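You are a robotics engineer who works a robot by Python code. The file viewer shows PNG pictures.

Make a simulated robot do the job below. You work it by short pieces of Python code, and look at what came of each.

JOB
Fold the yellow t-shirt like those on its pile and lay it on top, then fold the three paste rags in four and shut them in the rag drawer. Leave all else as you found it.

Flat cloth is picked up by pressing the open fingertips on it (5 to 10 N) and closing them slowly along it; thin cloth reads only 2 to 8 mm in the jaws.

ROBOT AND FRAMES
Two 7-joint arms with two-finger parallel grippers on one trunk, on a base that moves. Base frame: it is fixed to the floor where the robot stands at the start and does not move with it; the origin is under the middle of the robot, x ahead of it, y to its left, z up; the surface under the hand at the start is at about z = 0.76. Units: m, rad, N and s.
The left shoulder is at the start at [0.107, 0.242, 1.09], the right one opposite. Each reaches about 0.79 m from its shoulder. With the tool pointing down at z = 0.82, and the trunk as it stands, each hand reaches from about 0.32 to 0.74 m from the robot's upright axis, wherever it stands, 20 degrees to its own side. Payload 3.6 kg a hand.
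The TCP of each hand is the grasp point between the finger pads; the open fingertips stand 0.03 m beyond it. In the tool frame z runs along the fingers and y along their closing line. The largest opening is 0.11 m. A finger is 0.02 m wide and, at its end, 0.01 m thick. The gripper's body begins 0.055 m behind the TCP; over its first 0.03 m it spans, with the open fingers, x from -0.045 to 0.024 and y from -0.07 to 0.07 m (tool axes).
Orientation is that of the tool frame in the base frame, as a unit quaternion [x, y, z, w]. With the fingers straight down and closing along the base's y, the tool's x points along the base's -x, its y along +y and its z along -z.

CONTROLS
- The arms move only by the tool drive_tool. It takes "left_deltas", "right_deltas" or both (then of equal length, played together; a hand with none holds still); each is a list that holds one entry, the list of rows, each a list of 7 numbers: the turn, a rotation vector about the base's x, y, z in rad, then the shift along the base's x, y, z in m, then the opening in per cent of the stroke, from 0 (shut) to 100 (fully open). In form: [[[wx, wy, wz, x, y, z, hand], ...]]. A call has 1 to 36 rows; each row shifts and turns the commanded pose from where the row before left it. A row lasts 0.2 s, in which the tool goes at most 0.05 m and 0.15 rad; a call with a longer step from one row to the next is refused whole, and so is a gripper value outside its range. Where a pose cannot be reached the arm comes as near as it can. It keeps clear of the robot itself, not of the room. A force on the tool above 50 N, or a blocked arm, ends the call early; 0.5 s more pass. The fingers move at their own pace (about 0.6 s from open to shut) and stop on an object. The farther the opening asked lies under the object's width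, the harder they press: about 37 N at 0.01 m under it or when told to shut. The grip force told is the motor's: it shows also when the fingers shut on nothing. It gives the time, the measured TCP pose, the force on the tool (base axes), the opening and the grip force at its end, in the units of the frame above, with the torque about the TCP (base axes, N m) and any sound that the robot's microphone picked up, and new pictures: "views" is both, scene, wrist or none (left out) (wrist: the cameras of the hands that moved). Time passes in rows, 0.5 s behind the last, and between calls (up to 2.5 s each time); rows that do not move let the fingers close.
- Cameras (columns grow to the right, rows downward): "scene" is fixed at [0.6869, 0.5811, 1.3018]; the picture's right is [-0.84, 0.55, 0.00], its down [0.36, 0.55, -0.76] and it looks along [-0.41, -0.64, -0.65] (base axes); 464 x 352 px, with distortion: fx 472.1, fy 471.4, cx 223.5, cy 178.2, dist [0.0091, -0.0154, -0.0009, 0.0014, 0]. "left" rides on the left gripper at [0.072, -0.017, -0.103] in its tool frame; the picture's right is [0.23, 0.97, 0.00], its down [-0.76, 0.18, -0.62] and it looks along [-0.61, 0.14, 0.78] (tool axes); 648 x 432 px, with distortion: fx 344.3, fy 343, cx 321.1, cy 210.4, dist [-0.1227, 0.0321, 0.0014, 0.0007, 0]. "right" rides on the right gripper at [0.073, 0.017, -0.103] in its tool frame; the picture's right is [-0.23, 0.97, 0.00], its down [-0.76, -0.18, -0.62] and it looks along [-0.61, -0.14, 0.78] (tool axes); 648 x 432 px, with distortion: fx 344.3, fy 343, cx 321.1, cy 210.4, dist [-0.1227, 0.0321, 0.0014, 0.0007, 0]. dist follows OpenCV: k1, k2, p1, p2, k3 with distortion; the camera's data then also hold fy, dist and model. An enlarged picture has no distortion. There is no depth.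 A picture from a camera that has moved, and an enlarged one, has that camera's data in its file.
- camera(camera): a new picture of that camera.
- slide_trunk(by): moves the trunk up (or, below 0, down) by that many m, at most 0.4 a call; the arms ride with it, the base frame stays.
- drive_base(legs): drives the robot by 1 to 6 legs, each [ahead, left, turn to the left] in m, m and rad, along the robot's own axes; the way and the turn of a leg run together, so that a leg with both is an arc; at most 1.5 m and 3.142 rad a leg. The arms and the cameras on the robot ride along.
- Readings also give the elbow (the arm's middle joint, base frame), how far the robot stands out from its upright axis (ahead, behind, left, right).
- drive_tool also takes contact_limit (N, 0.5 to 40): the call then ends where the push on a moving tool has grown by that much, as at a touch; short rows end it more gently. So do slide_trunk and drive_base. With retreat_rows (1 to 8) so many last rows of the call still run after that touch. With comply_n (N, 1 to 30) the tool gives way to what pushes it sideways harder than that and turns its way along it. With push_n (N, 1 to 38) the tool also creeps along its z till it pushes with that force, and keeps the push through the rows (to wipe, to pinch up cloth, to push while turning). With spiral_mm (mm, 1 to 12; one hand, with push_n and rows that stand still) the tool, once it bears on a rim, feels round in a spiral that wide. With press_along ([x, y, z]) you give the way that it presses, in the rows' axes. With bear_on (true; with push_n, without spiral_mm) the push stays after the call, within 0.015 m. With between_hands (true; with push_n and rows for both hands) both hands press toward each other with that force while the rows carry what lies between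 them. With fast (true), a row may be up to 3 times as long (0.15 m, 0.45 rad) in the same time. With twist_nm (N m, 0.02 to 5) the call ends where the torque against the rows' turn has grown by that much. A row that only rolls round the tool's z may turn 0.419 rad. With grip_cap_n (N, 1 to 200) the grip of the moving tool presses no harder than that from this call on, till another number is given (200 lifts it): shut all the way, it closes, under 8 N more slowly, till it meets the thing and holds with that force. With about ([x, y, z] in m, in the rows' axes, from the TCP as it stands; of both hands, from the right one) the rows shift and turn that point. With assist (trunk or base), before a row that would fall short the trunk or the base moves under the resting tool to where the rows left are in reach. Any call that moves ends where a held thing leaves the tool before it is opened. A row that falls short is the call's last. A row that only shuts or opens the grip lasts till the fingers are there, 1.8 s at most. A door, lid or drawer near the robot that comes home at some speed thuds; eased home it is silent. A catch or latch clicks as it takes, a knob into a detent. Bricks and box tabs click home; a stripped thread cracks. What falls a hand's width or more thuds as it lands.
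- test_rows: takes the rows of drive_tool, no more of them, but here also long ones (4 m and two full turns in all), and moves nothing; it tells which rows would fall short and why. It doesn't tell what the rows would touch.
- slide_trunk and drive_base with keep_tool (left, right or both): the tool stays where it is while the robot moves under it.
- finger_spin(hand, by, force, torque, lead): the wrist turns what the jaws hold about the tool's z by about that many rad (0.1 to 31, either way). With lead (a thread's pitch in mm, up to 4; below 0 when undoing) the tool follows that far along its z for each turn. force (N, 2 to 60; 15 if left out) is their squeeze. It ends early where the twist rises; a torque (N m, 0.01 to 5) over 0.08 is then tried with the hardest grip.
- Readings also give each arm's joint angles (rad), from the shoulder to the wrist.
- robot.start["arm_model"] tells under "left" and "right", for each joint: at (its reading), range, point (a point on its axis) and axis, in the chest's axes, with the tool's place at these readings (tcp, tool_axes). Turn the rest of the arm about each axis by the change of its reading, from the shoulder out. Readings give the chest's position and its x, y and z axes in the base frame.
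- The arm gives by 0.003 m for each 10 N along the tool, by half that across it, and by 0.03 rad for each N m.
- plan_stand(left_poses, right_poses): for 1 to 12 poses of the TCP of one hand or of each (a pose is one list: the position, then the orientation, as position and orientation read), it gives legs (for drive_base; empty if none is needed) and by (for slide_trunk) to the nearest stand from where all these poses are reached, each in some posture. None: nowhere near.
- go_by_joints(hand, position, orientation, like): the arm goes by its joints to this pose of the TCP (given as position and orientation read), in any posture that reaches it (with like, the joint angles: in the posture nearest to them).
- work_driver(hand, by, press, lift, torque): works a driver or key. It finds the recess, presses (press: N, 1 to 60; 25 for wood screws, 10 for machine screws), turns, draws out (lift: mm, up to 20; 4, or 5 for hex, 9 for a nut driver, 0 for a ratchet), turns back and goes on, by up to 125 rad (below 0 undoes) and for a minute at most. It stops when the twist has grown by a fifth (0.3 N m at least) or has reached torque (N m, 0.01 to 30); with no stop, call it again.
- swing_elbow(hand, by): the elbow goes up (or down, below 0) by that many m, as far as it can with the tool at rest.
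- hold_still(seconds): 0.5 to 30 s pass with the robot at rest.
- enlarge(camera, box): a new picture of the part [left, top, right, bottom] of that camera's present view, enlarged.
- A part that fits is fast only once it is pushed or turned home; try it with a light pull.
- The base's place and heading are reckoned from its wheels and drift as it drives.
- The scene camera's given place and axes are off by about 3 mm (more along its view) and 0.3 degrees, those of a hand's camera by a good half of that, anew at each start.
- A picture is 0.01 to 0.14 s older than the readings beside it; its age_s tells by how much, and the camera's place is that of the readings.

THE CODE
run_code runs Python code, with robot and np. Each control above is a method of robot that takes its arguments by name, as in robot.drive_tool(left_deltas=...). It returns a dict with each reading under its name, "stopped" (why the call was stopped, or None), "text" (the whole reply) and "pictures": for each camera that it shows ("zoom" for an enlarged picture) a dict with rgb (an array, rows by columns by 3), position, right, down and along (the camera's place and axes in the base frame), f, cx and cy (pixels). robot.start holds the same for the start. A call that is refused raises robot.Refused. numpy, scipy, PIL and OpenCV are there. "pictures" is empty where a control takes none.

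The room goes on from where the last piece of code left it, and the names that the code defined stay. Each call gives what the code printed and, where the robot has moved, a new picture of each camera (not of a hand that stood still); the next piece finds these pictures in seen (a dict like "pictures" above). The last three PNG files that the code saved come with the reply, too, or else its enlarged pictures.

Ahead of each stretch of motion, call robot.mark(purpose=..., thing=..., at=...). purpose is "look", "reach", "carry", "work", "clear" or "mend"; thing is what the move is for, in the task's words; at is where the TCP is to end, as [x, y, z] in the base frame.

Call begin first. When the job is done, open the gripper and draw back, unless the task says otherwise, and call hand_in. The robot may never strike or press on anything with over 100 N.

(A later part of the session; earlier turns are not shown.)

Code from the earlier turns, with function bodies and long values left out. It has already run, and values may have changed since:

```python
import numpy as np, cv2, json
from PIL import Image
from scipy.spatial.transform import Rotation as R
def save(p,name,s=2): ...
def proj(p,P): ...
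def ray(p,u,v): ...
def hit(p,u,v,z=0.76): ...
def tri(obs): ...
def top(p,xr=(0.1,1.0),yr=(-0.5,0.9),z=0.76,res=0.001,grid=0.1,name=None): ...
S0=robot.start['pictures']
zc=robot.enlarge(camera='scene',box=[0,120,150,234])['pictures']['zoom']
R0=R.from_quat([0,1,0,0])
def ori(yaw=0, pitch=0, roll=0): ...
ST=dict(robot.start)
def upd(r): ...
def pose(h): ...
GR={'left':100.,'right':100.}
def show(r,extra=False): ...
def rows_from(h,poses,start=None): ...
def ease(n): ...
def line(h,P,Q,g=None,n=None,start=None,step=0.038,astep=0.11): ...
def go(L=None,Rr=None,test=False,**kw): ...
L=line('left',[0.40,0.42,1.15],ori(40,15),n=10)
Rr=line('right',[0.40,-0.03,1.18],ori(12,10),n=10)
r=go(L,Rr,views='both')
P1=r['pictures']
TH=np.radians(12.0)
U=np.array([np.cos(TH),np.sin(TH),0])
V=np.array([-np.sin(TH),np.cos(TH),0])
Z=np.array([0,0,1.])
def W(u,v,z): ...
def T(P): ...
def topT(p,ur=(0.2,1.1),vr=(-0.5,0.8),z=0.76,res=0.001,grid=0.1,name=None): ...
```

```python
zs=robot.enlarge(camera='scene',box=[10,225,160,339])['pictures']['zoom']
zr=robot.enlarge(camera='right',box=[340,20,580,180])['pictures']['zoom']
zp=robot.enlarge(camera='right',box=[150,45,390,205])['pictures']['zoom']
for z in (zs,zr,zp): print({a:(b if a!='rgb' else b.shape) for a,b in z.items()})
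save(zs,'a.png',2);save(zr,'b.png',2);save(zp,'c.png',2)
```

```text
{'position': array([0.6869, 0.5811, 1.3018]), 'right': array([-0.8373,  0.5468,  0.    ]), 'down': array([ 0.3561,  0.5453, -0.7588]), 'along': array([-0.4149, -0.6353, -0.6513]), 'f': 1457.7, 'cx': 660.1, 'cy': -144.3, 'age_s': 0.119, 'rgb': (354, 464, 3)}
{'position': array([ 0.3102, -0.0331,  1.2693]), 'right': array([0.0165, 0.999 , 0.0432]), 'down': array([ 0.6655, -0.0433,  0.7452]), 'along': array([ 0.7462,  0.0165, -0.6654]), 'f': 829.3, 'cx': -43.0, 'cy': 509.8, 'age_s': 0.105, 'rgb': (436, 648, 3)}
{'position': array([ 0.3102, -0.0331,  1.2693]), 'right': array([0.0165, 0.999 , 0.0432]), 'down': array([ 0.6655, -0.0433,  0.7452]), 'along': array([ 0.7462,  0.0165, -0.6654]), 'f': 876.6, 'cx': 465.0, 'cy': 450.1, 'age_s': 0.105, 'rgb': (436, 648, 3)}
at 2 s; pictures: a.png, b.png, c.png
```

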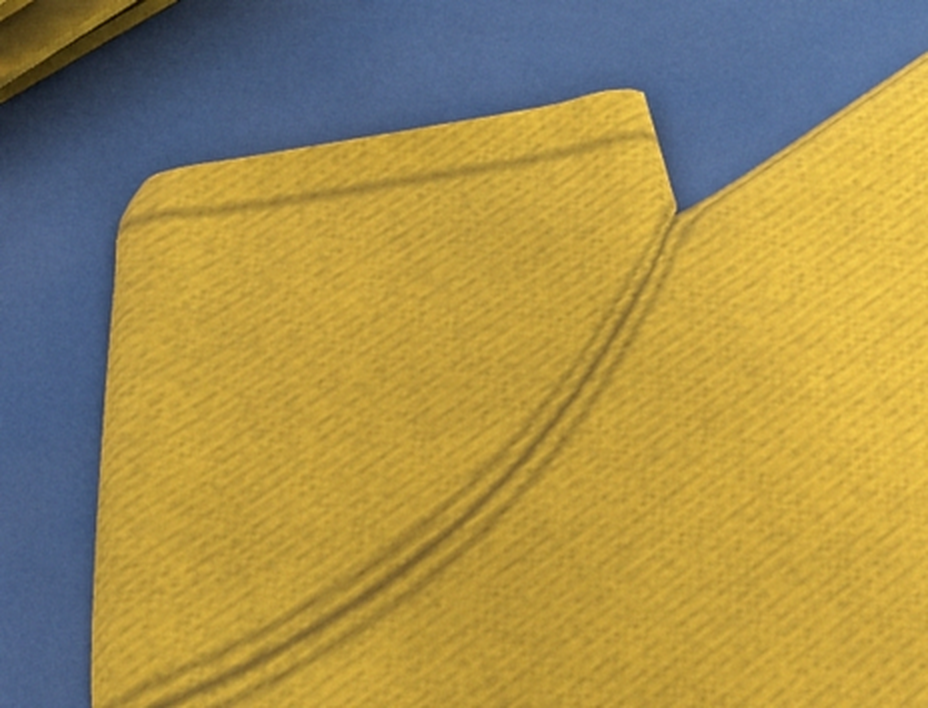

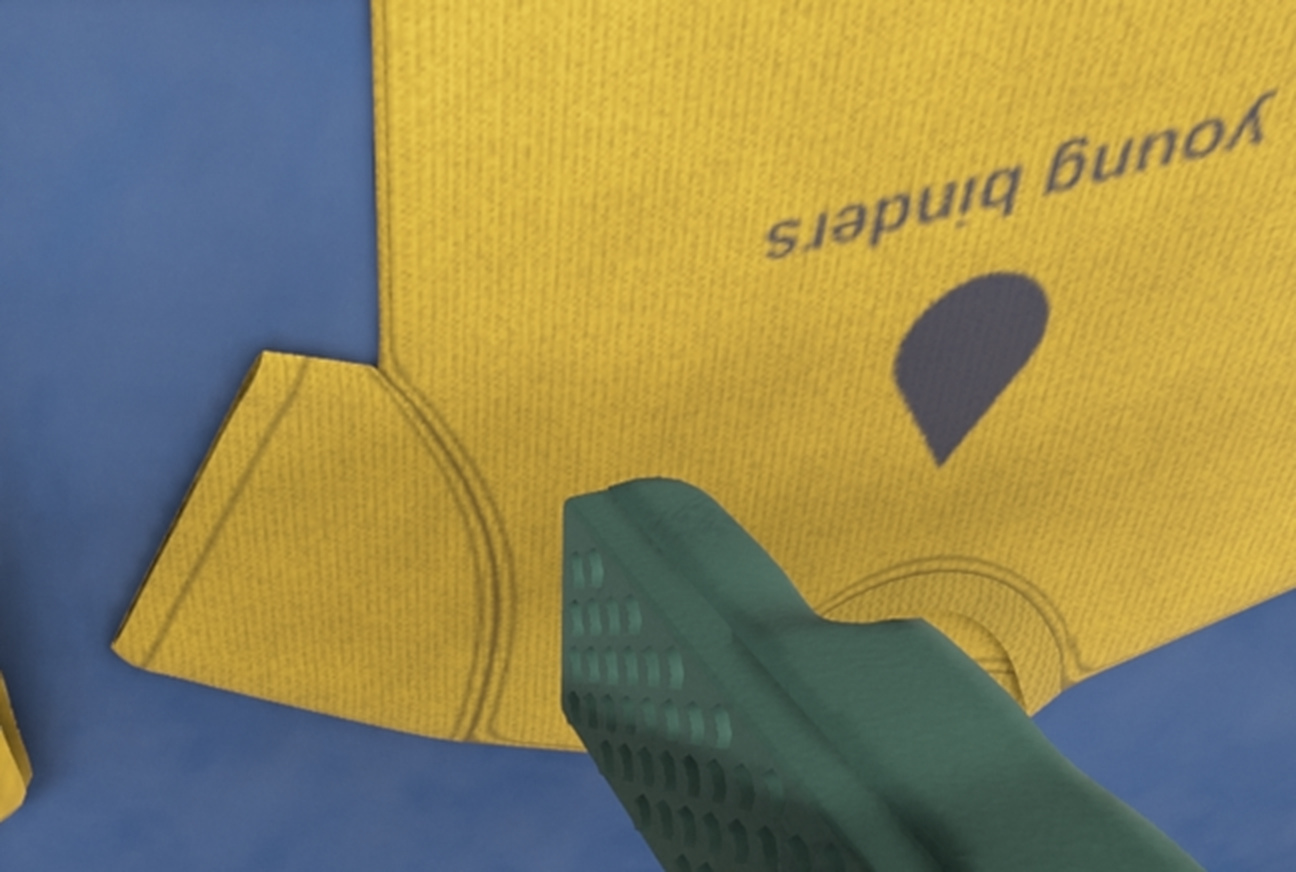

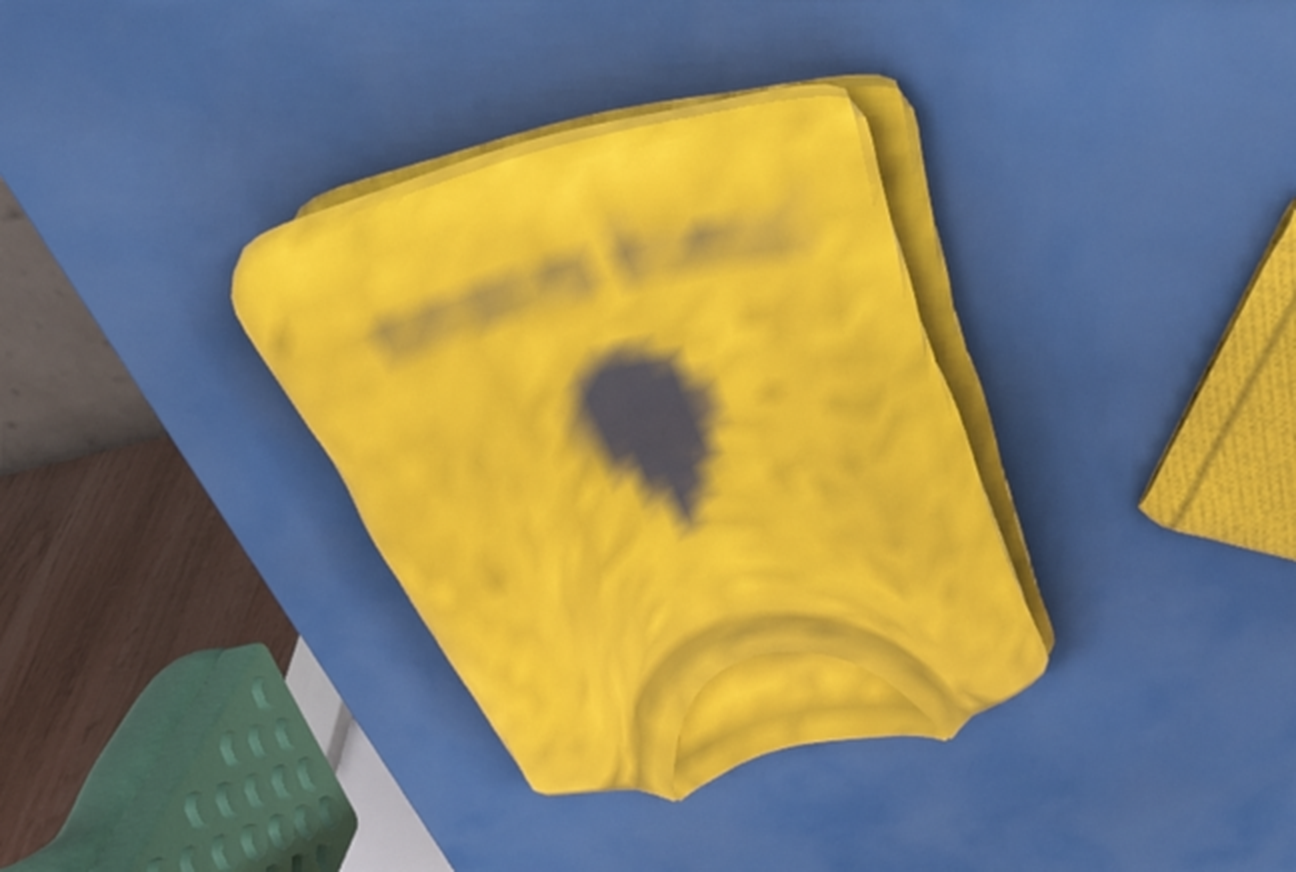

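```python
def zz(p,x,y,s=2): return (p,(x+0.5)/s-0.5,(y+0.5)/s-0.5)
for n,a,b in [('cuff low',zz(zs,642,91),zz(zr,264,351)),('armpit',zz(zs,677,213),zz(zr,378,367)),('cuff hi seam',zz(zs,122,218),zz(zr,146,668)),('cuff lo seam',zz(zs,653,131),zz(zr,305,358))]:
    X,e=tri([a,b]);print(n,T(X),e)
# pile
for n,a,b in [('drop tip',zz(zc,112,445,2.5),zz(zp,690,530)),('drop c',zz(zc,320,360,2.5),zz(zp,645,410)),('corner top',zz(zc,808,368,2.5),zz(zp,848,93)),('corner low',zz(zc,820,487,2.5),zz(zp,895,82)),('gap',zz(zc,505,272,2.5),zz(zp,607,265))]:
    X,e=tri([a,b]);print(n,T(X),e)
X,e=tri([(S0['scene'],128,87.5),(S0['right'],60,124)]);print('table corner',T(X),e)
```

```text
cuff low [ 0.5697 -0.0257  0.7712] [array([4.1, 0.8]), array([-1.7,  2.9])]
armpit [0.5852 0.0098 0.7691] [array([4.3, 0.7]), array([-1.8,  2.8])]
cuff hi seam [ 0.6788 -0.0764  0.7738] [array([3.3, 1. ]), array([-0.9,  1.9])]
cuff lo seam [ 0.5752 -0.0132  0.7712] [array([4.2, 0.7]), array([-1.7,  2.9])]
drop tip [ 0.6179 -0.23    0.8003] [array([1.1, 0.5]), array([-0.4,  0.9])]
drop c [ 0.5723 -0.2284  0.7986] [array([-1.1, -0.4]), array([ 0.4, -0.9])]
corner top [ 0.4975 -0.1461  0.7992] [array([5.3, 1.4]), array([-2.4,  5.2])]
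corner low [ 0.5067 -0.1347  0.7777] [array([4.9, 1.2]), array([-2.2,  4.6])]
gap [ 0.5267 -0.2242  0.7991] [array([2.7, 1.1]), array([-1.1,  2.6])]
table corner [ 0.2732 -0.3973  0.7592] [array([0.1, 0.1]), array([-0.1,  0.2])]
at 2 s; pictures: none, as the robot has not moved
```

```python
a=topT(zp,ur=(0.45,0.8),vr=(-0.38,-0.08),z=0.799,res=0.0005,grid=0.05)
b=topT(zc,ur=(0.45,0.8),vr=(-0.38,-0.08),z=0.799,res=0.0005,grid=0.05)
Image.fromarray(np.hstack([a,b])).save('a.png')
ims=[topT(P1[k],ur=(0.25,0.85),vr=(-0.15,0.55),z=0.768,res=0.001,grid=0.05) for k in ('scene','right','left')]
Image.fromarray(np.vstack([np.hstack(ims[:2]),np.hstack([ims[2],topT(S0['left'],ur=(0.25,0.85),vr=(-0.15,0.55),z=0.768,res=0.001,grid=0.05)])])).save('b.png')
zl=robot.enlarge(camera='left',box=[0,40,330,260])['pictures']['zoom']
save(zl,'c.png',2)
```

```text
at 2 s; pictures: a.png, b.png, c.png
```

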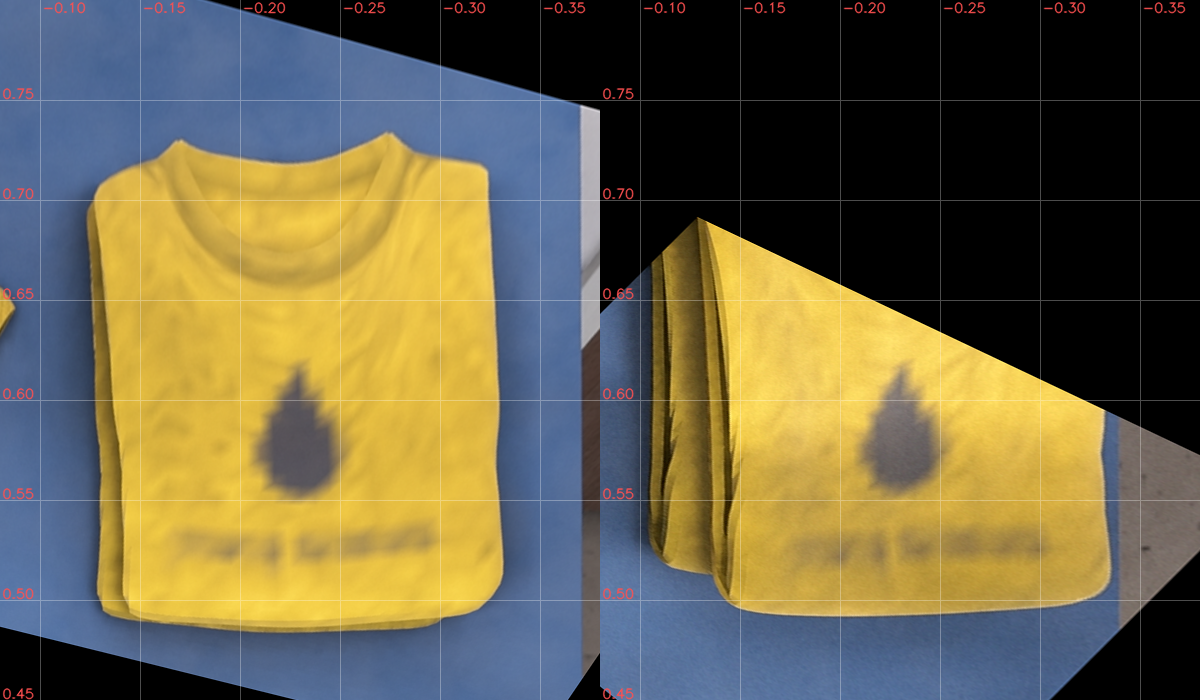

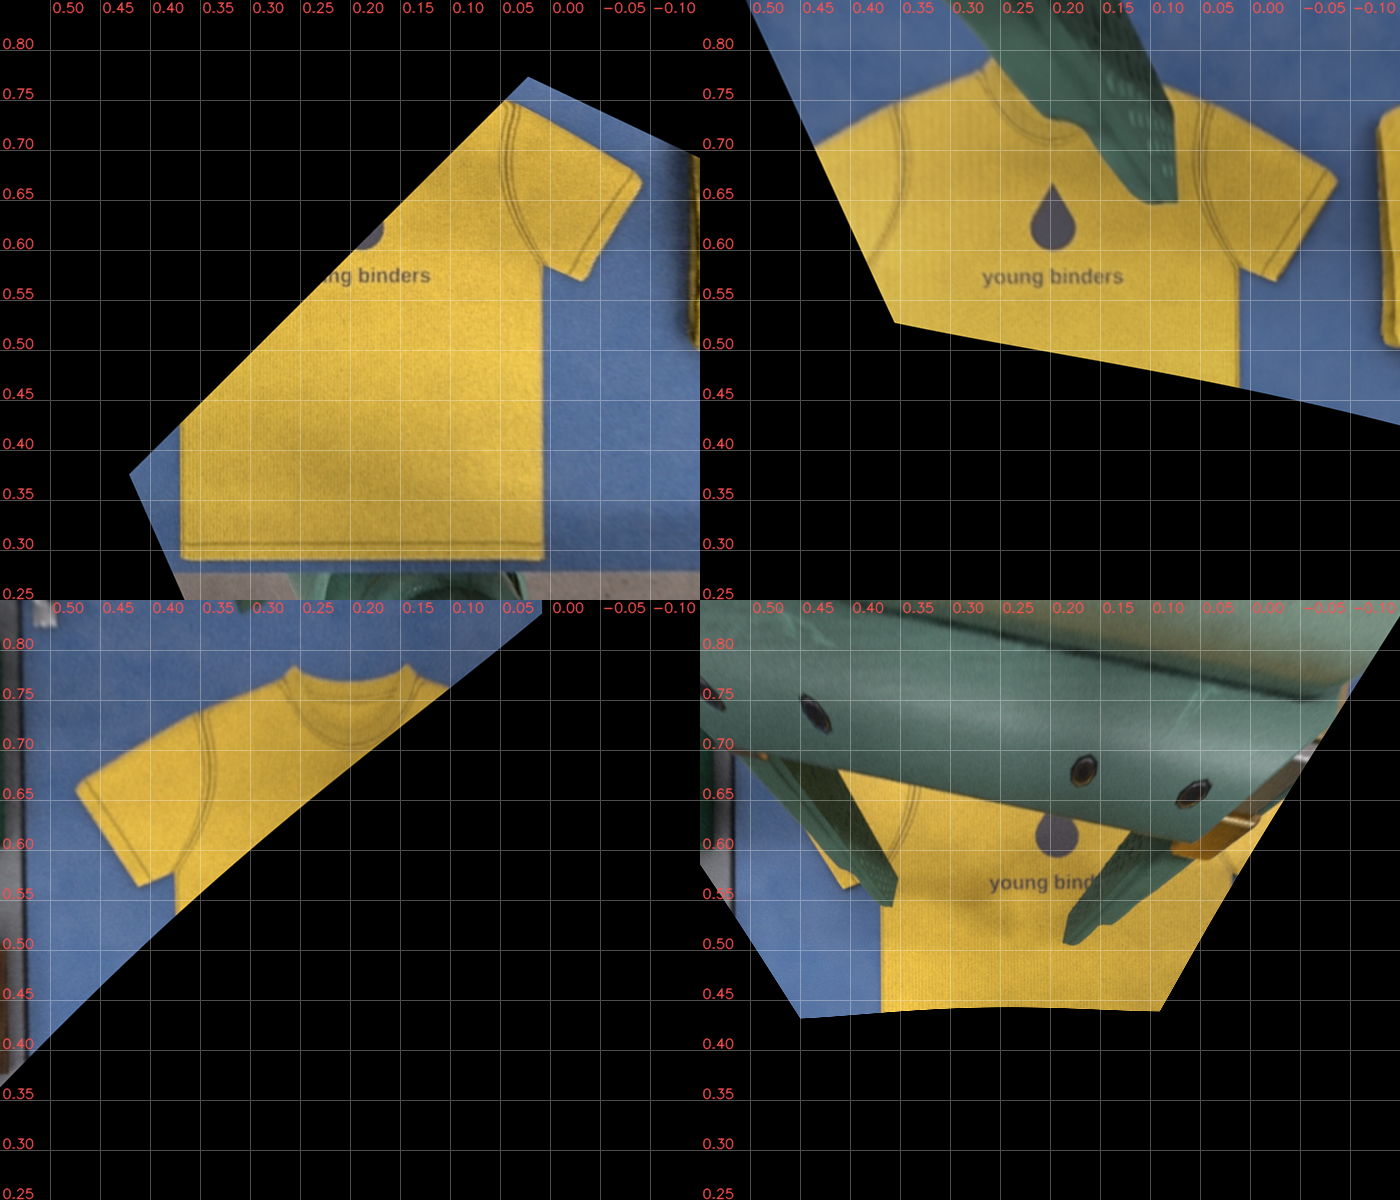

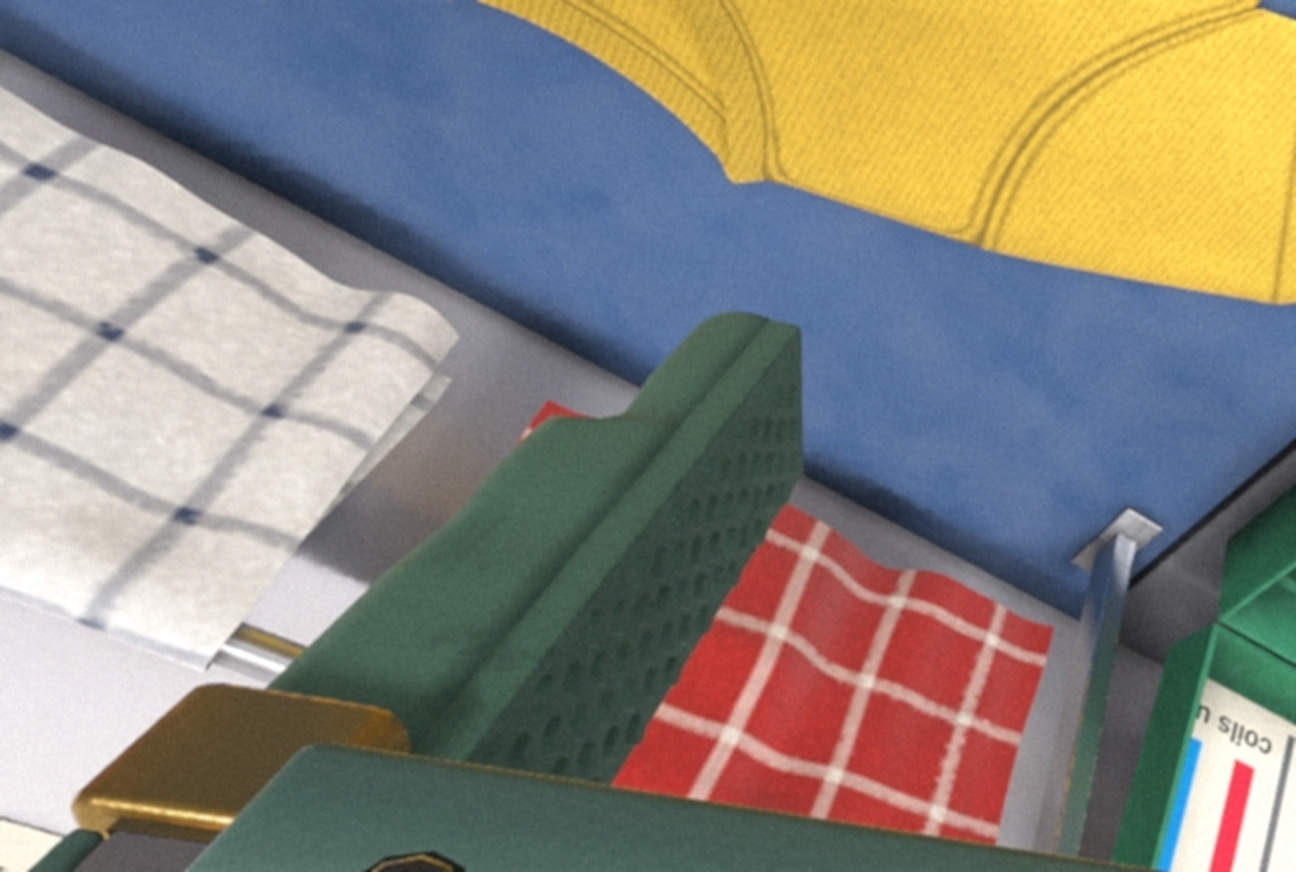

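```python
L=line('left',[0.44,0.36,1.15],ori(8,50),n=8)
Rr=line('right',[0.44,-0.03,1.16],ori(12,40),n=8)
t=go(L,Rr,test=True)
if 'every row is in reach' in t['text']:
    robot.mark(purpose='look',thing='rail with the paste rags, behind the t-shirt',at=[0.44,0.36,1.15])
    r=go(L,Rr,views='both'); P2=r['pictures']
    save(np.rot90(P2['left']['rgb'],2),'a.png',2);save(np.rot90(P2['right']['rgb'],2),'b.png',2)
```

```text
every row is in reach
t=4.6 stop=None
 left p=[0.4406, 0.3603, 1.1499] q=[-0.062, 0.904, 0.033, 0.422] F=[1.7, 1.2, 0.5] open=0.1100 g=0.0 j=[0.63, 1.93, 0.23, 2.37, 1.96, -1.48, 1.46]
 right p=[0.4397, -0.0301, 1.1594] q=[-0.097, 0.935, 0.033, 0.339] F=[0.9, 0.8, 0.8] open=0.1100 g=0.1 j=[2.44, 0.41, -1.4, 2.07, -2.2, 1.95, -2.28]
 base=[0.0003, -0.0008, -0.001] chest=[0.0876, 0.0001, 1.0948] trunk=[-0.208, 0.555]
 | left joints allow a turn about the tool's z of: [4.538, -1.745]
 | right joints allow a turn about the tool's z of: [5.76, -0.873]
at 5 s; pictures: scene, right, left, a.png, b.png
```

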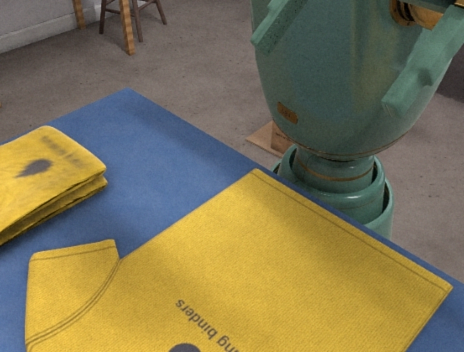

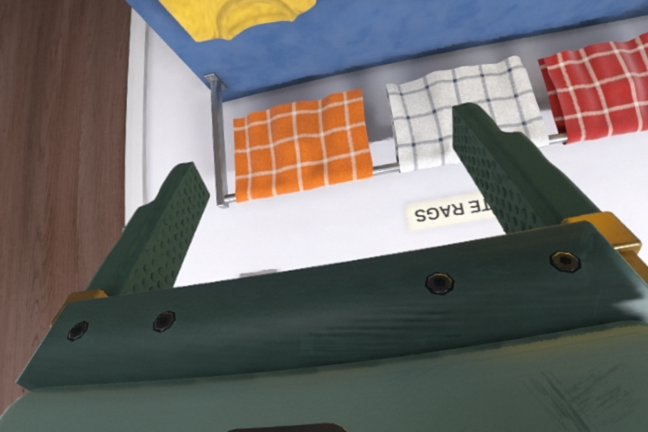

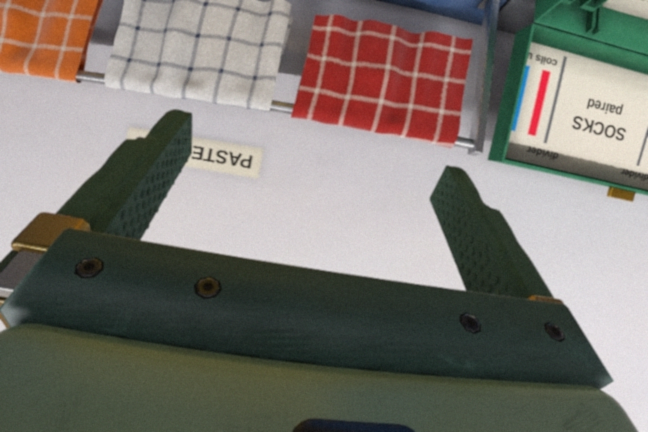

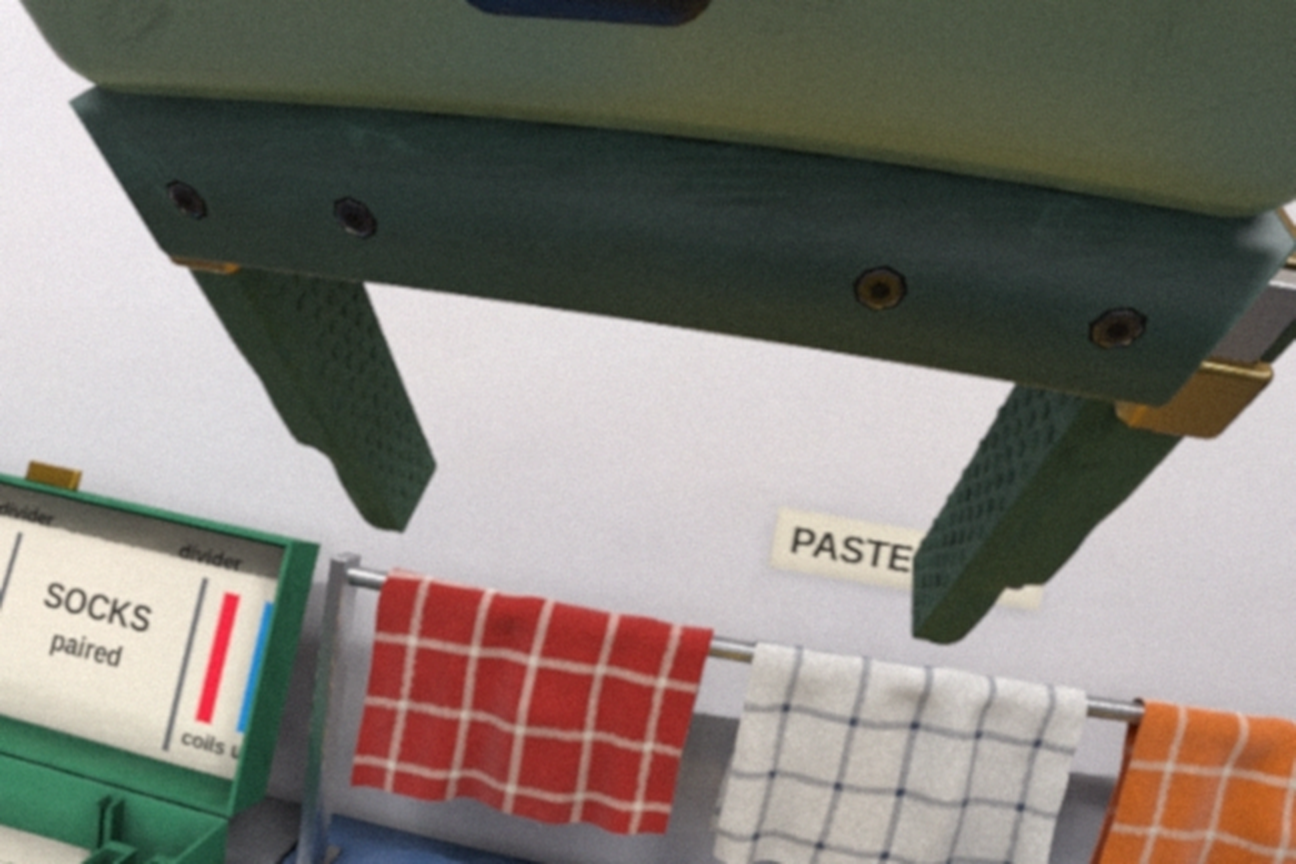

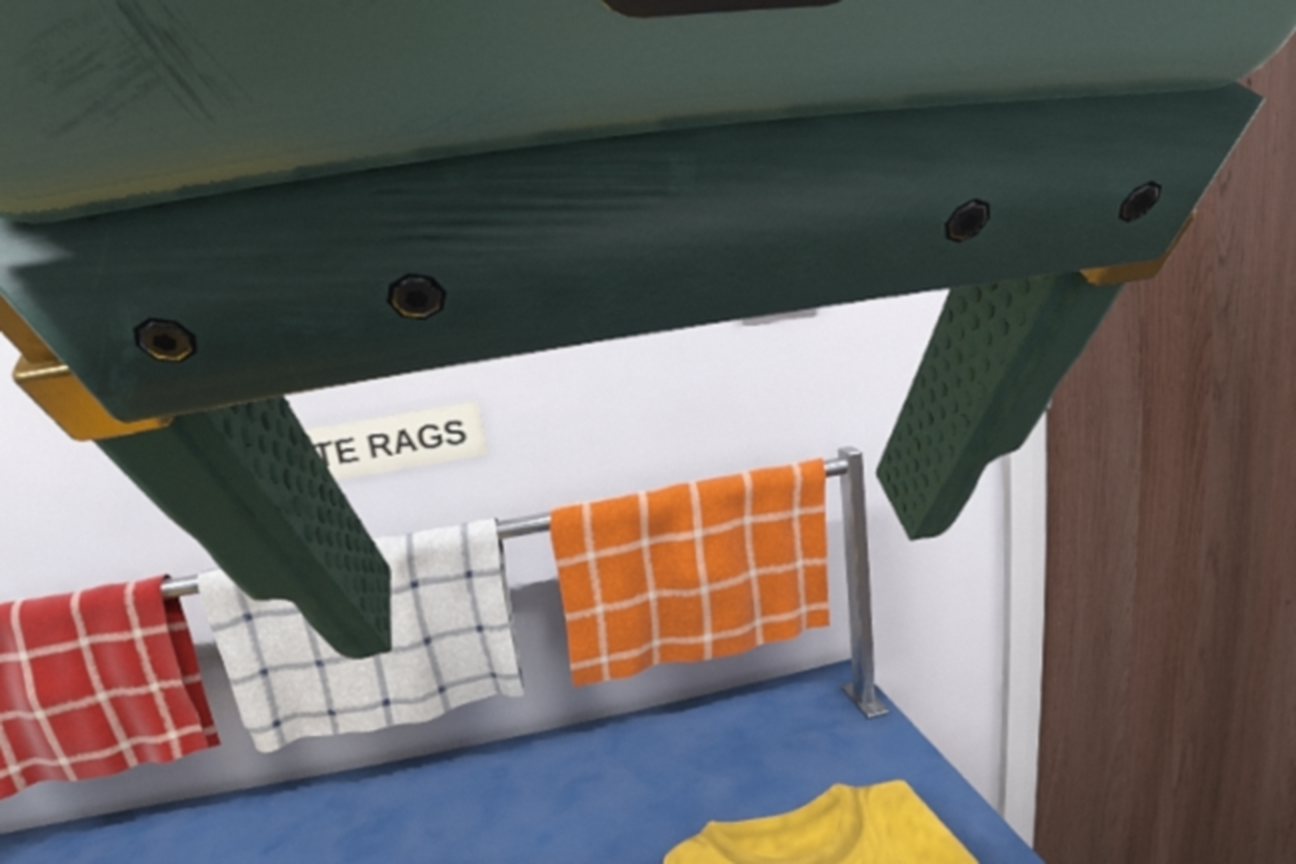

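```python
ZR1=robot.enlarge(camera='right',box=[190,60,430,220])['pictures']['zoom']
ZR2=robot.enlarge(camera='right',box=[378,10,648,190])['pictures']['zoom']
ZL1=robot.enlarge(camera='left',box=[0,0,300,200])['pictures']['zoom']
ZL2=robot.enlarge(camera='left',box=[260,0,520,173])['pictures']['zoom']
def front(p,u=0.87,vr=(-0.45,0.6),zr=(0.74,1.12),res=0.001,grid=0.05):
    zs_=np.arange(zr[1],zr[0],-res); vs=np.arange(vr[1],vr[0],-res)
    A,B=np.meshgrid(zs_,vs,indexing='ij')
    Pw=u*U+B[...,None]*V+A[...,None]*Z
    uv=proj(p,Pw).astype(np.float32)
    im=cv2.remap(np.ascontiguousarray(p['rgb']).astype(np.uint8),uv[...,0],uv[...,1],cv2.INTER_CUBIC)
    if grid:
        ov=im.copy()
        gu=np.arange(np.ceil(zr[0]/grid-1e-9)*grid,zr[1],grid); gv=np.arange(np.ceil(vr[0]/grid-1e-9)*grid,vr[1],grid)
        for x in gu:
            r=int(round((zr[1]-x)/res)); cv2.line(ov,(0,r),(im.shape[1],r),(0,255,0),1)
        for y in gv:
            c=int(round((vr[1]-y)/res)); cv2.line(ov,(c,0),(c,im.shape[0]),(0,255,0),1)
        im=cv2.addWeighted(im,0.75,ov,0.25,0)
        for x in gu:
            r=int(round((zr[1]-x)/res)); cv2.putText(im,'%.2f'%x,(2,r-2),0,0.4,(255,0,255),1,cv2.LINE_AA)
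        for y in gv:
            c=int(round((vr[1]-y)/res)); cv2.putText(im,'%.2f'%y,(c+2,12),0,0.4,(255,0,255),1,cv2.LINE_AA)
    return im
def comb(a,b): return np.where(a.sum(-1,keepdims=True)>70,a,b)
Image.fromarray(np.vstack([front(P2['right']),front(P2['left']),front(P1['left'])])).save('a.png')
save(ZR1,'b.png',2);save(ZL1,'c.png',2)
```

```text
at 5 s; pictures: a.png, b.png, c.png
```

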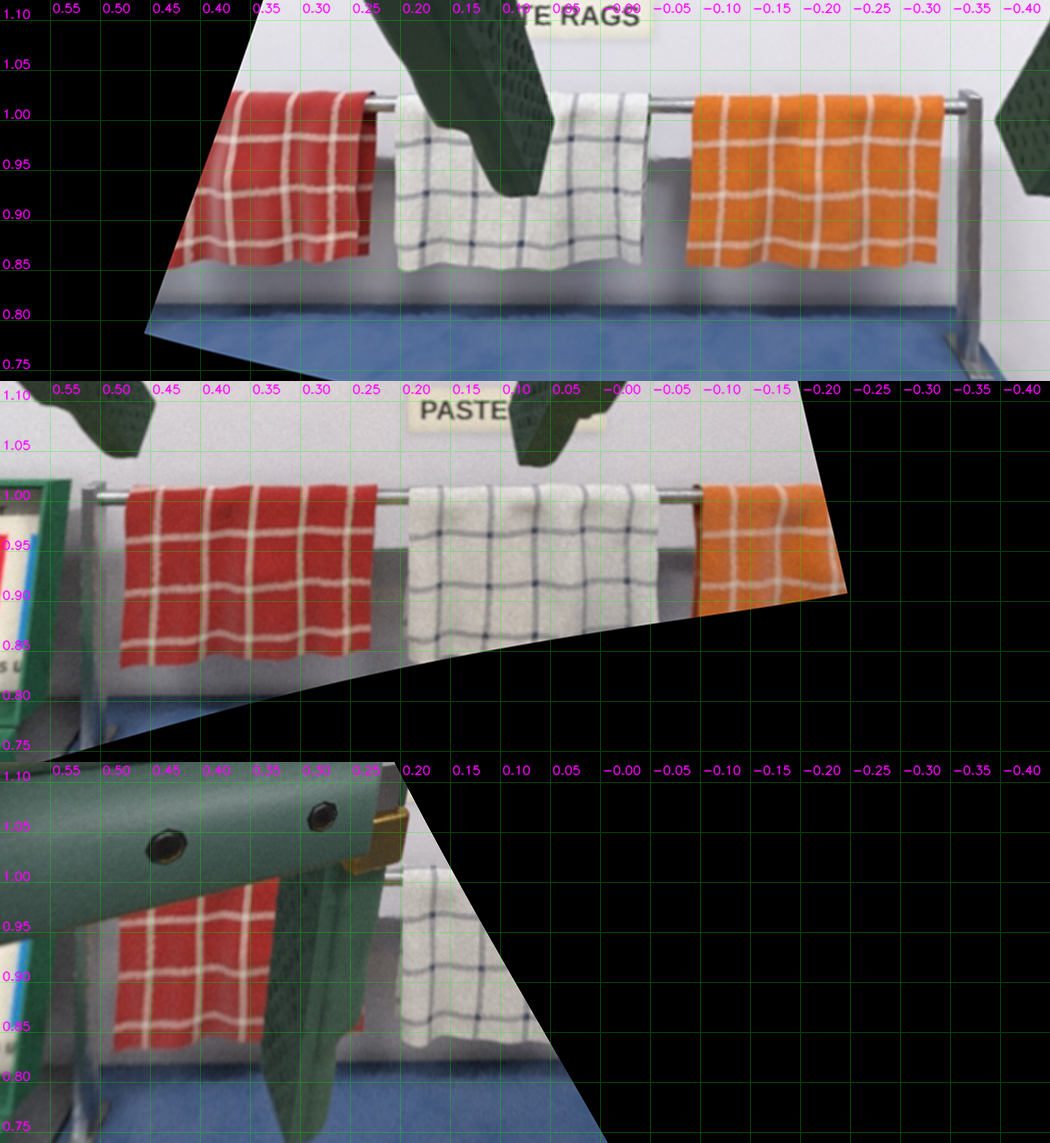

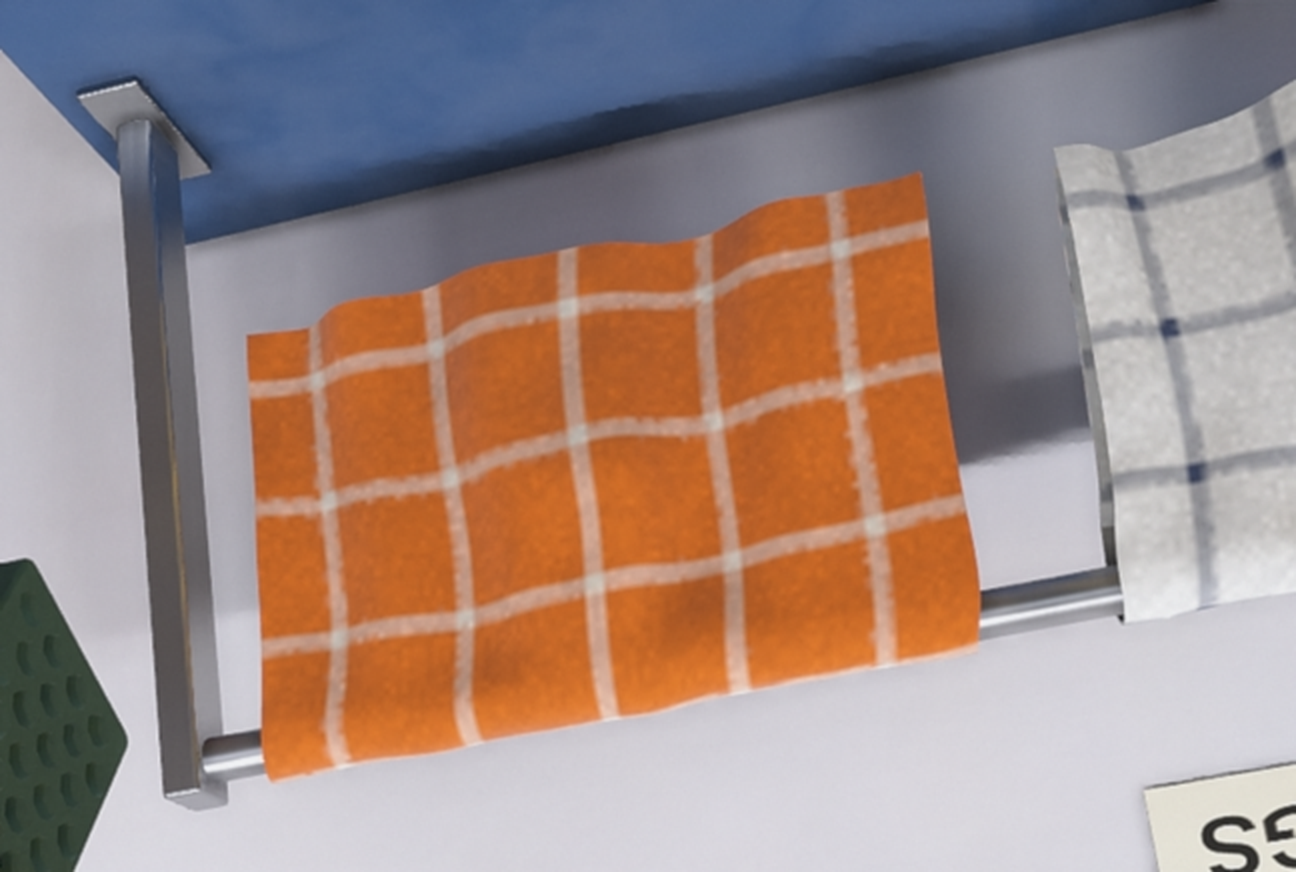

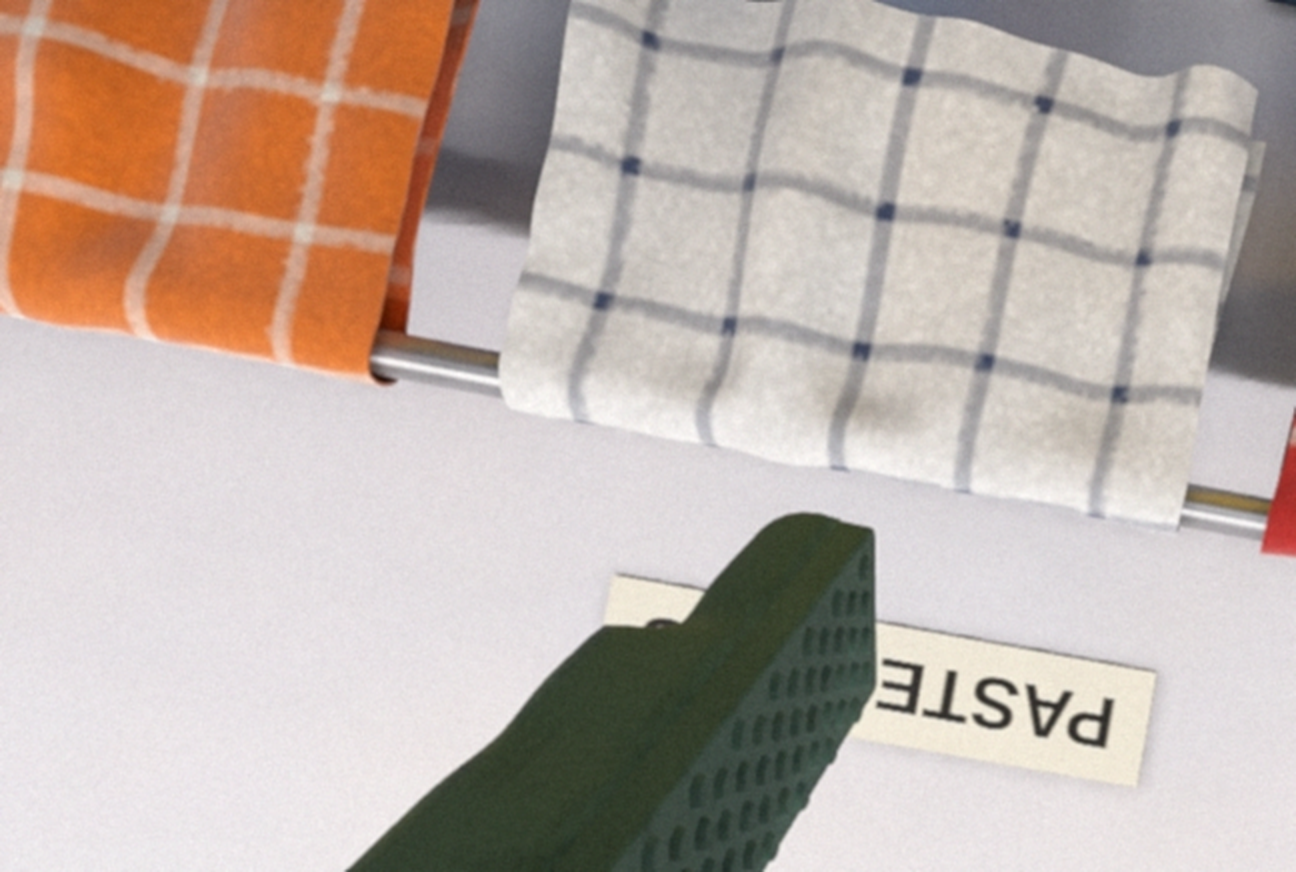

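```python
AM=robot.start['arm_model']
def fk_chest(h,q):
    m=AM[h]; Rm=np.eye(3); t=np.zeros(3); pts=[]; axs=[]
    for i in range(7):
        p=np.array(m['point'][i]); a=np.array(m['axis'][i]); a=a/np.linalg.norm(a)
        pw=Rm@p+t; aw=Rm@a; pts.append(pw); axs.append(aw)
        Ri=R.from_rotvec(aw*(q[i]-m['at'][i])).as_matrix()
        t=Ri@(t-pw)+pw; Rm=Ri@Rm
    return Rm@np.array(m['tcp'])+t, Rm@np.array(m['tool_axes']).T, np.array(pts), np.array(axs)
def chest(): return np.array(ST['chest position']),np.array(ST['chest axes']).T
def fk(h,q,ch=None):
    c,C=ch or chest(); p,M,pts,axs=fk_chest(h,q)
    return C@p+c, C@M, pts@C.T+c, axs@C.T
for h in('left','right'):
    p,M,pts,axs=fk(h,ST[h+'_joint angles']); print(h,p,ST[h+'_position'],R.from_matrix(M).as_quat(),ST[h+'_elbow']);print(np.round(pts,3))
    p,M,pts,axs=fk_chest(h,np.zeros(7)); print('zero',np.round(p,3));print(np.round(pts,3));print(np.round(axs,2));print(np.round(M,2))
import os; print(os.cpu_count())
import shutil; print(shutil.which('gcc'),shutil.which('cc'),shutil.which('g++'))
```

```text
left [0.43957227 0.36019985 1.15037439] [0.4406, 0.3603, 1.1499] [-0.06225496  0.90366452  0.03385982  0.42233668] [0.09, 0.532, 1.2071]
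[[0.106 0.174 1.09 ]
 [0.106 0.242 1.09 ]
 [0.094 0.329 1.121]
 [0.09  0.532 1.208]
 [0.165 0.482 1.241]
 [0.295 0.339 1.272]
 [0.337 0.345 1.237]]
zero [ 0.02   0.242 -0.79 ]
[[ 0.019  0.174  0.   ]
 [ 0.019  0.241  0.   ]
 [ 0.019  0.241 -0.093]
 [ 0.049  0.242 -0.312]
 [ 0.02   0.242 -0.404]
 [ 0.02   0.242 -0.6  ]
 [ 0.02   0.242 -0.655]]
[[ 0.   -1.   -0.  ]
 [ 1.    0.    0.  ]
 [-0.   -0.    1.  ]
 [ 0.   -1.   -0.  ]
 [-0.   -0.    1.  ]
 [-0.   -0.87  0.5 ]
 [-0.   -0.    1.  ]]
[[-1. -0.  0.]
 [-0.  1.  0.]
 [-0.  0. -1.]]
right [ 0.43925104 -0.03023721  1.15966553] [0.4397, -0.0301, 1.1594] [-0.09739208  0.9352889   0.0330849   0.33860722] [0.3449, -0.3401, 1.268]
[[ 0.106 -0.174  1.09 ]
 [ 0.106 -0.242  1.09 ]
 [ 0.176 -0.279  1.14 ]
 [ 0.345 -0.34   1.267]
 [ 0.352 -0.247  1.292]
 [ 0.32  -0.055  1.306]
 [ 0.355 -0.048  1.263]]
zero [ 0.02  -0.242 -0.79 ]
[[ 0.019 -0.174  0.   ]
 [ 0.019 -0.242  0.   ]
 [ 0.019 -0.242 -0.094]
 [ 0.049 -0.242 -0.312]
 [ 0.02  -0.242 -0.404]
 [ 0.02  -0.242 -0.6  ]
 [ 0.02  -0.242 -0.655]]
[[ 0.   -1.   -0.  ]
 [-1.    0.   -0.  ]
 [ 0.    0.   -1.  ]
 [-0.   -1.   -0.  ]
 [ 0.    0.   -1.  ]
 [ 0.   -0.87 -0.5 ]
 [ 0.    0.   -1.  ]]
[[-1. -0.  0.]
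 [-0.  1.  0.]
 [-0. -0. -1.]]
2
None None None
at 5 s; pictures: none, as the robot has not moved
```

```python
def oriT(yaw=0,pitch=0,roll=0): return ori(yaw+np.degrees(TH),pitch,roll)
def virt(stand):
    # stand=(u,v,heading deg rel. table): maps a world pose to the pose which it would be for the robot as it stands now
    b=ST['robot x, y, heading']; Ps=W(stand[0],stand[1],0); hs=TH+np.radians(stand[2])
    Rz=R.from_euler('z',b[2]-hs)
    return lambda P,Q:(Rz.apply(np.asarray(P)-Ps)+np.array([b[0],b[1],0]),Rz*Q)
def vtest(stand,L=None,Rr=None,dz=0):
    f=virt(stand); a={}
    if L is not None: a['left_deltas']=[rows_from('left',[(*f(P-Z*dz,Q),g) for P,Q,g in L])]
    if Rr is not None: a['right_deltas']=[rows_from('right',[(*f(P-Z*dz,Q),g) for P,Q,g in Rr])]
    try: return robot.test_rows(**a)['text']
    except robot.Refused as e: return 'REF '+str(e)
c=0.193
def seq(u,Q):
    a,b=c-0.092,c+0.092
    return [(W(u,a,0.95),Q,40),(W(u,a,0.79),Q,40),(W(u,b-0.02,0.99),Q,0),(W(u,a,0.80),Q,0),(W(u,b,0.79),Q,40),(W(u,a+0.02,0.99),Q,0),(W(u,b,0.80),Q,0)]
for st in [(0,0.05,35),(0,0.1,35),(0,0.0,35),(0,0.1,25),(0,0.1,45),(-0.03,0.1,45)]:
    print(st,vtest(st,seq(0.305,oriT(0,0)),seq(0.752,oriT(0,20))))
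for st in [(0,0.33,-35),(0,0.28,-35),(0,0.28,-25)]:
    print(st,vtest(st,seq(0.752,oriT(0,20)),seq(0.305,oriT(0,0))))
print(T(hit(S0['scene'],247,139,0)),T(hit(S0['scene'],280,155,0)))
```

```text
(0, 0.05, 35) left hand would fall short: row 1, 2, 3, 4, 5, 6, 7 (row 1: joint 4 at its end (1 is at the shoulder); short by 0.431 m and 0.873 rad; another posture of the arm reaches the last pose; with assist the robot looks for a place from which the rows are in reach)
(0, 0.1, 35) left hand would fall short: row 1, 2, 3, 4, 5, 6, 7 (row 1: joint 4 at its end (1 is at the shoulder); short by 0.494 m and 0.925 rad; another posture of the arm reaches the last pose; with assist the robot looks for a place from which the rows are in reach)
(0, 0.0, 35) left hand would fall short: row 1, 2, 3, 4, 5, 6, 7 (row 1: joint 2 at its end (1 is at the shoulder); short by 0.217 m and 0.489 rad; another posture of the arm reaches the last pose; with assist the robot looks for a place from which the rows are in reach)
right hand would fall short: row 3, 5, 6, 7 (row 3: the arm is stretched; short by 0.023 m and 0.0 rad; the last pose is in reach with the trunk moved by -0.15 m; with assist the robot looks for a place from which the rows are in reach)
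(0, 0.1, 25) left hand would fall short: row 1, 2, 3, 4, 5, 6, 7 (row 1: joint 4 at its end (1 is at the shoulder); short by 0.427 m and 0.803 rad; another posture of the arm reaches the last pose; with assist the robot looks for a place from which the rows are in reach)
right hand would fall short: row 5, 7 (row 5: the arm is stretched; short by 0.023 m and 0.0 rad; the last pose is in reach with the trunk moved by -0.15 m; with assist the robot looks for a place from which the rows are in reach)
(0, 0.1, 45) left hand would fall short: row 1, 2, 3, 4, 5, 6, 7 (row 1: joint 4 at its end (1 is at the shoulder); short by 0.551 m and 1.047 rad; another posture of the arm reaches the last pose; with assist the robot looks for a place from which the rows are in reach)
(-0.03, 0.1, 45) left hand would fall short: row 1, 2, 3, 4, 5, 6, 7 (row 1: joint 4 at its end (1 is at the shoulder); short by 0.555 m and 1.047 rad; another posture of the arm reaches the last pose; with assist the robot looks for a place from which the rows are in reach)
(0, 0.33, -35) left hand would fall short: row 1, 2, 3, 4, 5, 6, 7 (row 1: joint 1, 2 at its end (1 is at the shoulder); short by 0.07 m and 0.122 rad; another posture of the arm reaches the last pose; with assist the robot looks for a place from which the rows are in reach)
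right hand would fall short: row 5, 6, 7 (row 5: the arm would meet the robot's body; short by 0.029 m and 0.0 rad; the last pose is in reach with the trunk moved by 0.05 m; with assist the robot looks for a place from which the rows are in reach)
(0, 0.28, -35) left hand would fall short: row 1, 2, 3, 4, 5, 6 (row 1: joint 1, 2 at its end (1 is at the shoulder); short by 0.027 m and 0.052 rad; another posture of the arm reaches the last pose; with assist the robot looks for a place from which the rows are in reach)
right hand would fall short: row 3, 4, 5, 6, 7 (row 3: the arm would meet the robot's body; short by 0.163 m and 0.0 rad; the last pose is in reach with the trunk moved by 0.05 m; with assist the robot looks for a place from which the rows are in reach)
(0, 0.28, -25) left hand would fall short: row 1, 2, 3, 4, 5, 6, 7 (row 1: joint 2 at its end (1 is at the shoulder); short by 0.122 m and 0.175 rad; another posture of the arm reaches the last pose; with assist the robot looks for a place from which the rows are in reach)
right hand would fall short: row 3, 4, 5, 6, 7 (row 3: the arm would meet the robot's body; short by 0.164 m and 0.0 rad; the last pose is in reach with the trunk moved by 0.05 m; with assist the robot looks for a place from which the rows are in reach)
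[-0.5603 -0.7652  0.    ] [-0.5748 -0.5772  0.    ]
at 5 s; pictures: scene
```

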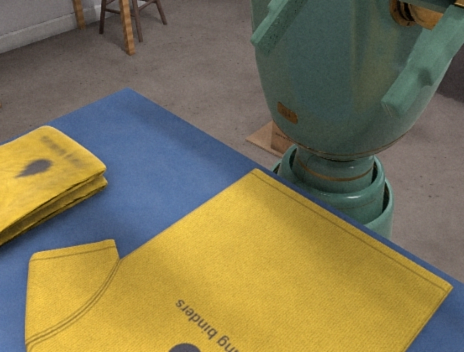

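```python
from scipy.optimize import least_squares
LIM={h:np.array(AM[h]['range']) for h in AM}
Z0={h:fk_chest(h,np.zeros(7)) for h in AM}
def rotm(a,t):
    K=np.array([[0,-a[2],a[1]],[a[2],0,-a[0]],[-a[1],a[0],0]]); return np.eye(3)+np.sin(t)*K+(1-np.cos(t))*K@K
def sub1(a,p,q):
    p=p-a*(a@p);q=q-a*(a@q); return np.arctan2(a@np.cross(p,q),p@q)
def sub2(a1,a2,p,q):
    # rot(a1,t1)rot(a2,t2)p=q
    d=a1@a2; al=(d*(a2@p)-a1@q)/(d*d-1); be=(d*(a1@q)-a2@p)/(d*d-1); cr=np.cross(a1,a2)
    g2=(p@p-al*al-be*be-2*al*be*d)/(cr@cr)
    if g2<0: return []
    out=[]
    for s in(1,-1):
        z=al*a1+be*a2+s*np.sqrt(g2)*cr; out.append((-sub1(a1,q,z),sub1(a2,p,z)))
    return out
def dec3(a1,a2,a3,M):
    out=[]
    for t1,t2 in sub2(a1,a2,a3,M@a3):
        N=(rotm(a1,t1)@rotm(a2,t2)).T@M; x=np.cross(a3,a2); out.append((t1,t2,sub1(a3,x,N@x)))
    return out
def wrap(t,lo,hi):
    for k in(0,-1,1):
        if lo<=t+2*np.pi*k<=hi: return t+2*np.pi*k
    return None
def ik_all(h,P,Q,ch=None,n=36):
    c_,C=ch or chest(); p=C.T@(np.asarray(P)-c_); M=C.T@Q.as_matrix()
    tcp0,M0,pts,axs=Z0[h]; S=pts[1];E=pts[3];Wr=pts[5]
    Rt=M@M0.T; w=p-Rt@(tcp0-Wr); d=np.linalg.norm(w-S)
    q4s=np.linspace(0.2,2.513,200); ds=np.array([np.linalg.norm(E+rotm(axs[3],t)@(Wr-E)-S) for t in q4s]) if h not in DS else DS[h]; DS[h]=ds
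    if d>ds.max() or d<ds.min(): return []
    q4=np.interp(-d,-ds,q4s); R4=rotm(axs[3],q4); w0=E+R4@(Wr-E)-S; e=(w-S)/d; w0/=np.linalg.norm(w0)
    ax=np.cross(w0,e); Ra=rotm(ax/np.linalg.norm(ax),np.arccos(np.clip(w0@e,-1,1)))
    out=[]
    for ps in np.arange(n)*2*np.pi/n:
        Rs=rotm(e,ps)@Ra
        for a in dec3(axs[0],axs[1],axs[2],Rs):
            a=[wrap(a[i],*LIM[h][i]) for i in range(3)]
            if None in a: continue
            for b in dec3(axs[4],axs[5],axs[6],(Rs@R4).T@Rt):
                b=[wrap(b[i],*LIM[h][4+i]) for i in range(3)]
                if None in b: continue
                q=np.array(a+[q4]+b); out.append((q,C@(S+Rs@(E-S))+c_,C@w+c_))
    return out
DS={}
for h in('left','right'):
    s=ik_all(h,*pose(h)); print(h,len(s)); q,e,w=min(s,key=lambda a:np.abs(a[0]-ST[h+'_joint angles']).sum()); print(np.round(q,2),ST[h+'_joint angles'],e,fk(h,q)[0])
# how far can the trunk carry the reach?
for x in(0.68,0.72,0.76,0.80,0.84):
    r=robot.plan_stand(right_poses=[[x,-0.242,0.79,0,1,0,0]]); print(x,r['text'])
```

```text
left 19
[ 0.59  1.89  0.29  2.37  1.96 -1.53  1.48] [0.628, 1.927, 0.234, 2.374, 1.955, -1.48, 1.464] [0.09738328 0.53572689 1.19797332] [0.44053553 0.36028493 1.14988937]
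right 12
[ 2.39  0.4  -1.36  2.07 -2.26  2.01 -2.32] [2.436, 0.412, -1.398, 2.072, -2.199, 1.953, -2.285] [ 0.3526938  -0.33821041  1.25826752] [ 0.43964845 -0.03001158  1.15936305]
0.68 legs: [[0.0, 0.0, 0.262]]
by: -0.1
0.72 legs: [[0.15, 0.075, 0.0]]
by: 0.0
0.76 legs: [[0.15, 0.075, 0.0], [0.0, 0.0, 0.262]]
by: 0.0
0.8 legs: [[0.15, 0.075, 0.0], [0.0, 0.0, 0.524]]
by: 0.0
0.84 legs: [[0.15, 0.075, 0.0], [0.0, 0.0, 0.524]]
by: 0.0
at 5 s; pictures: scene
```

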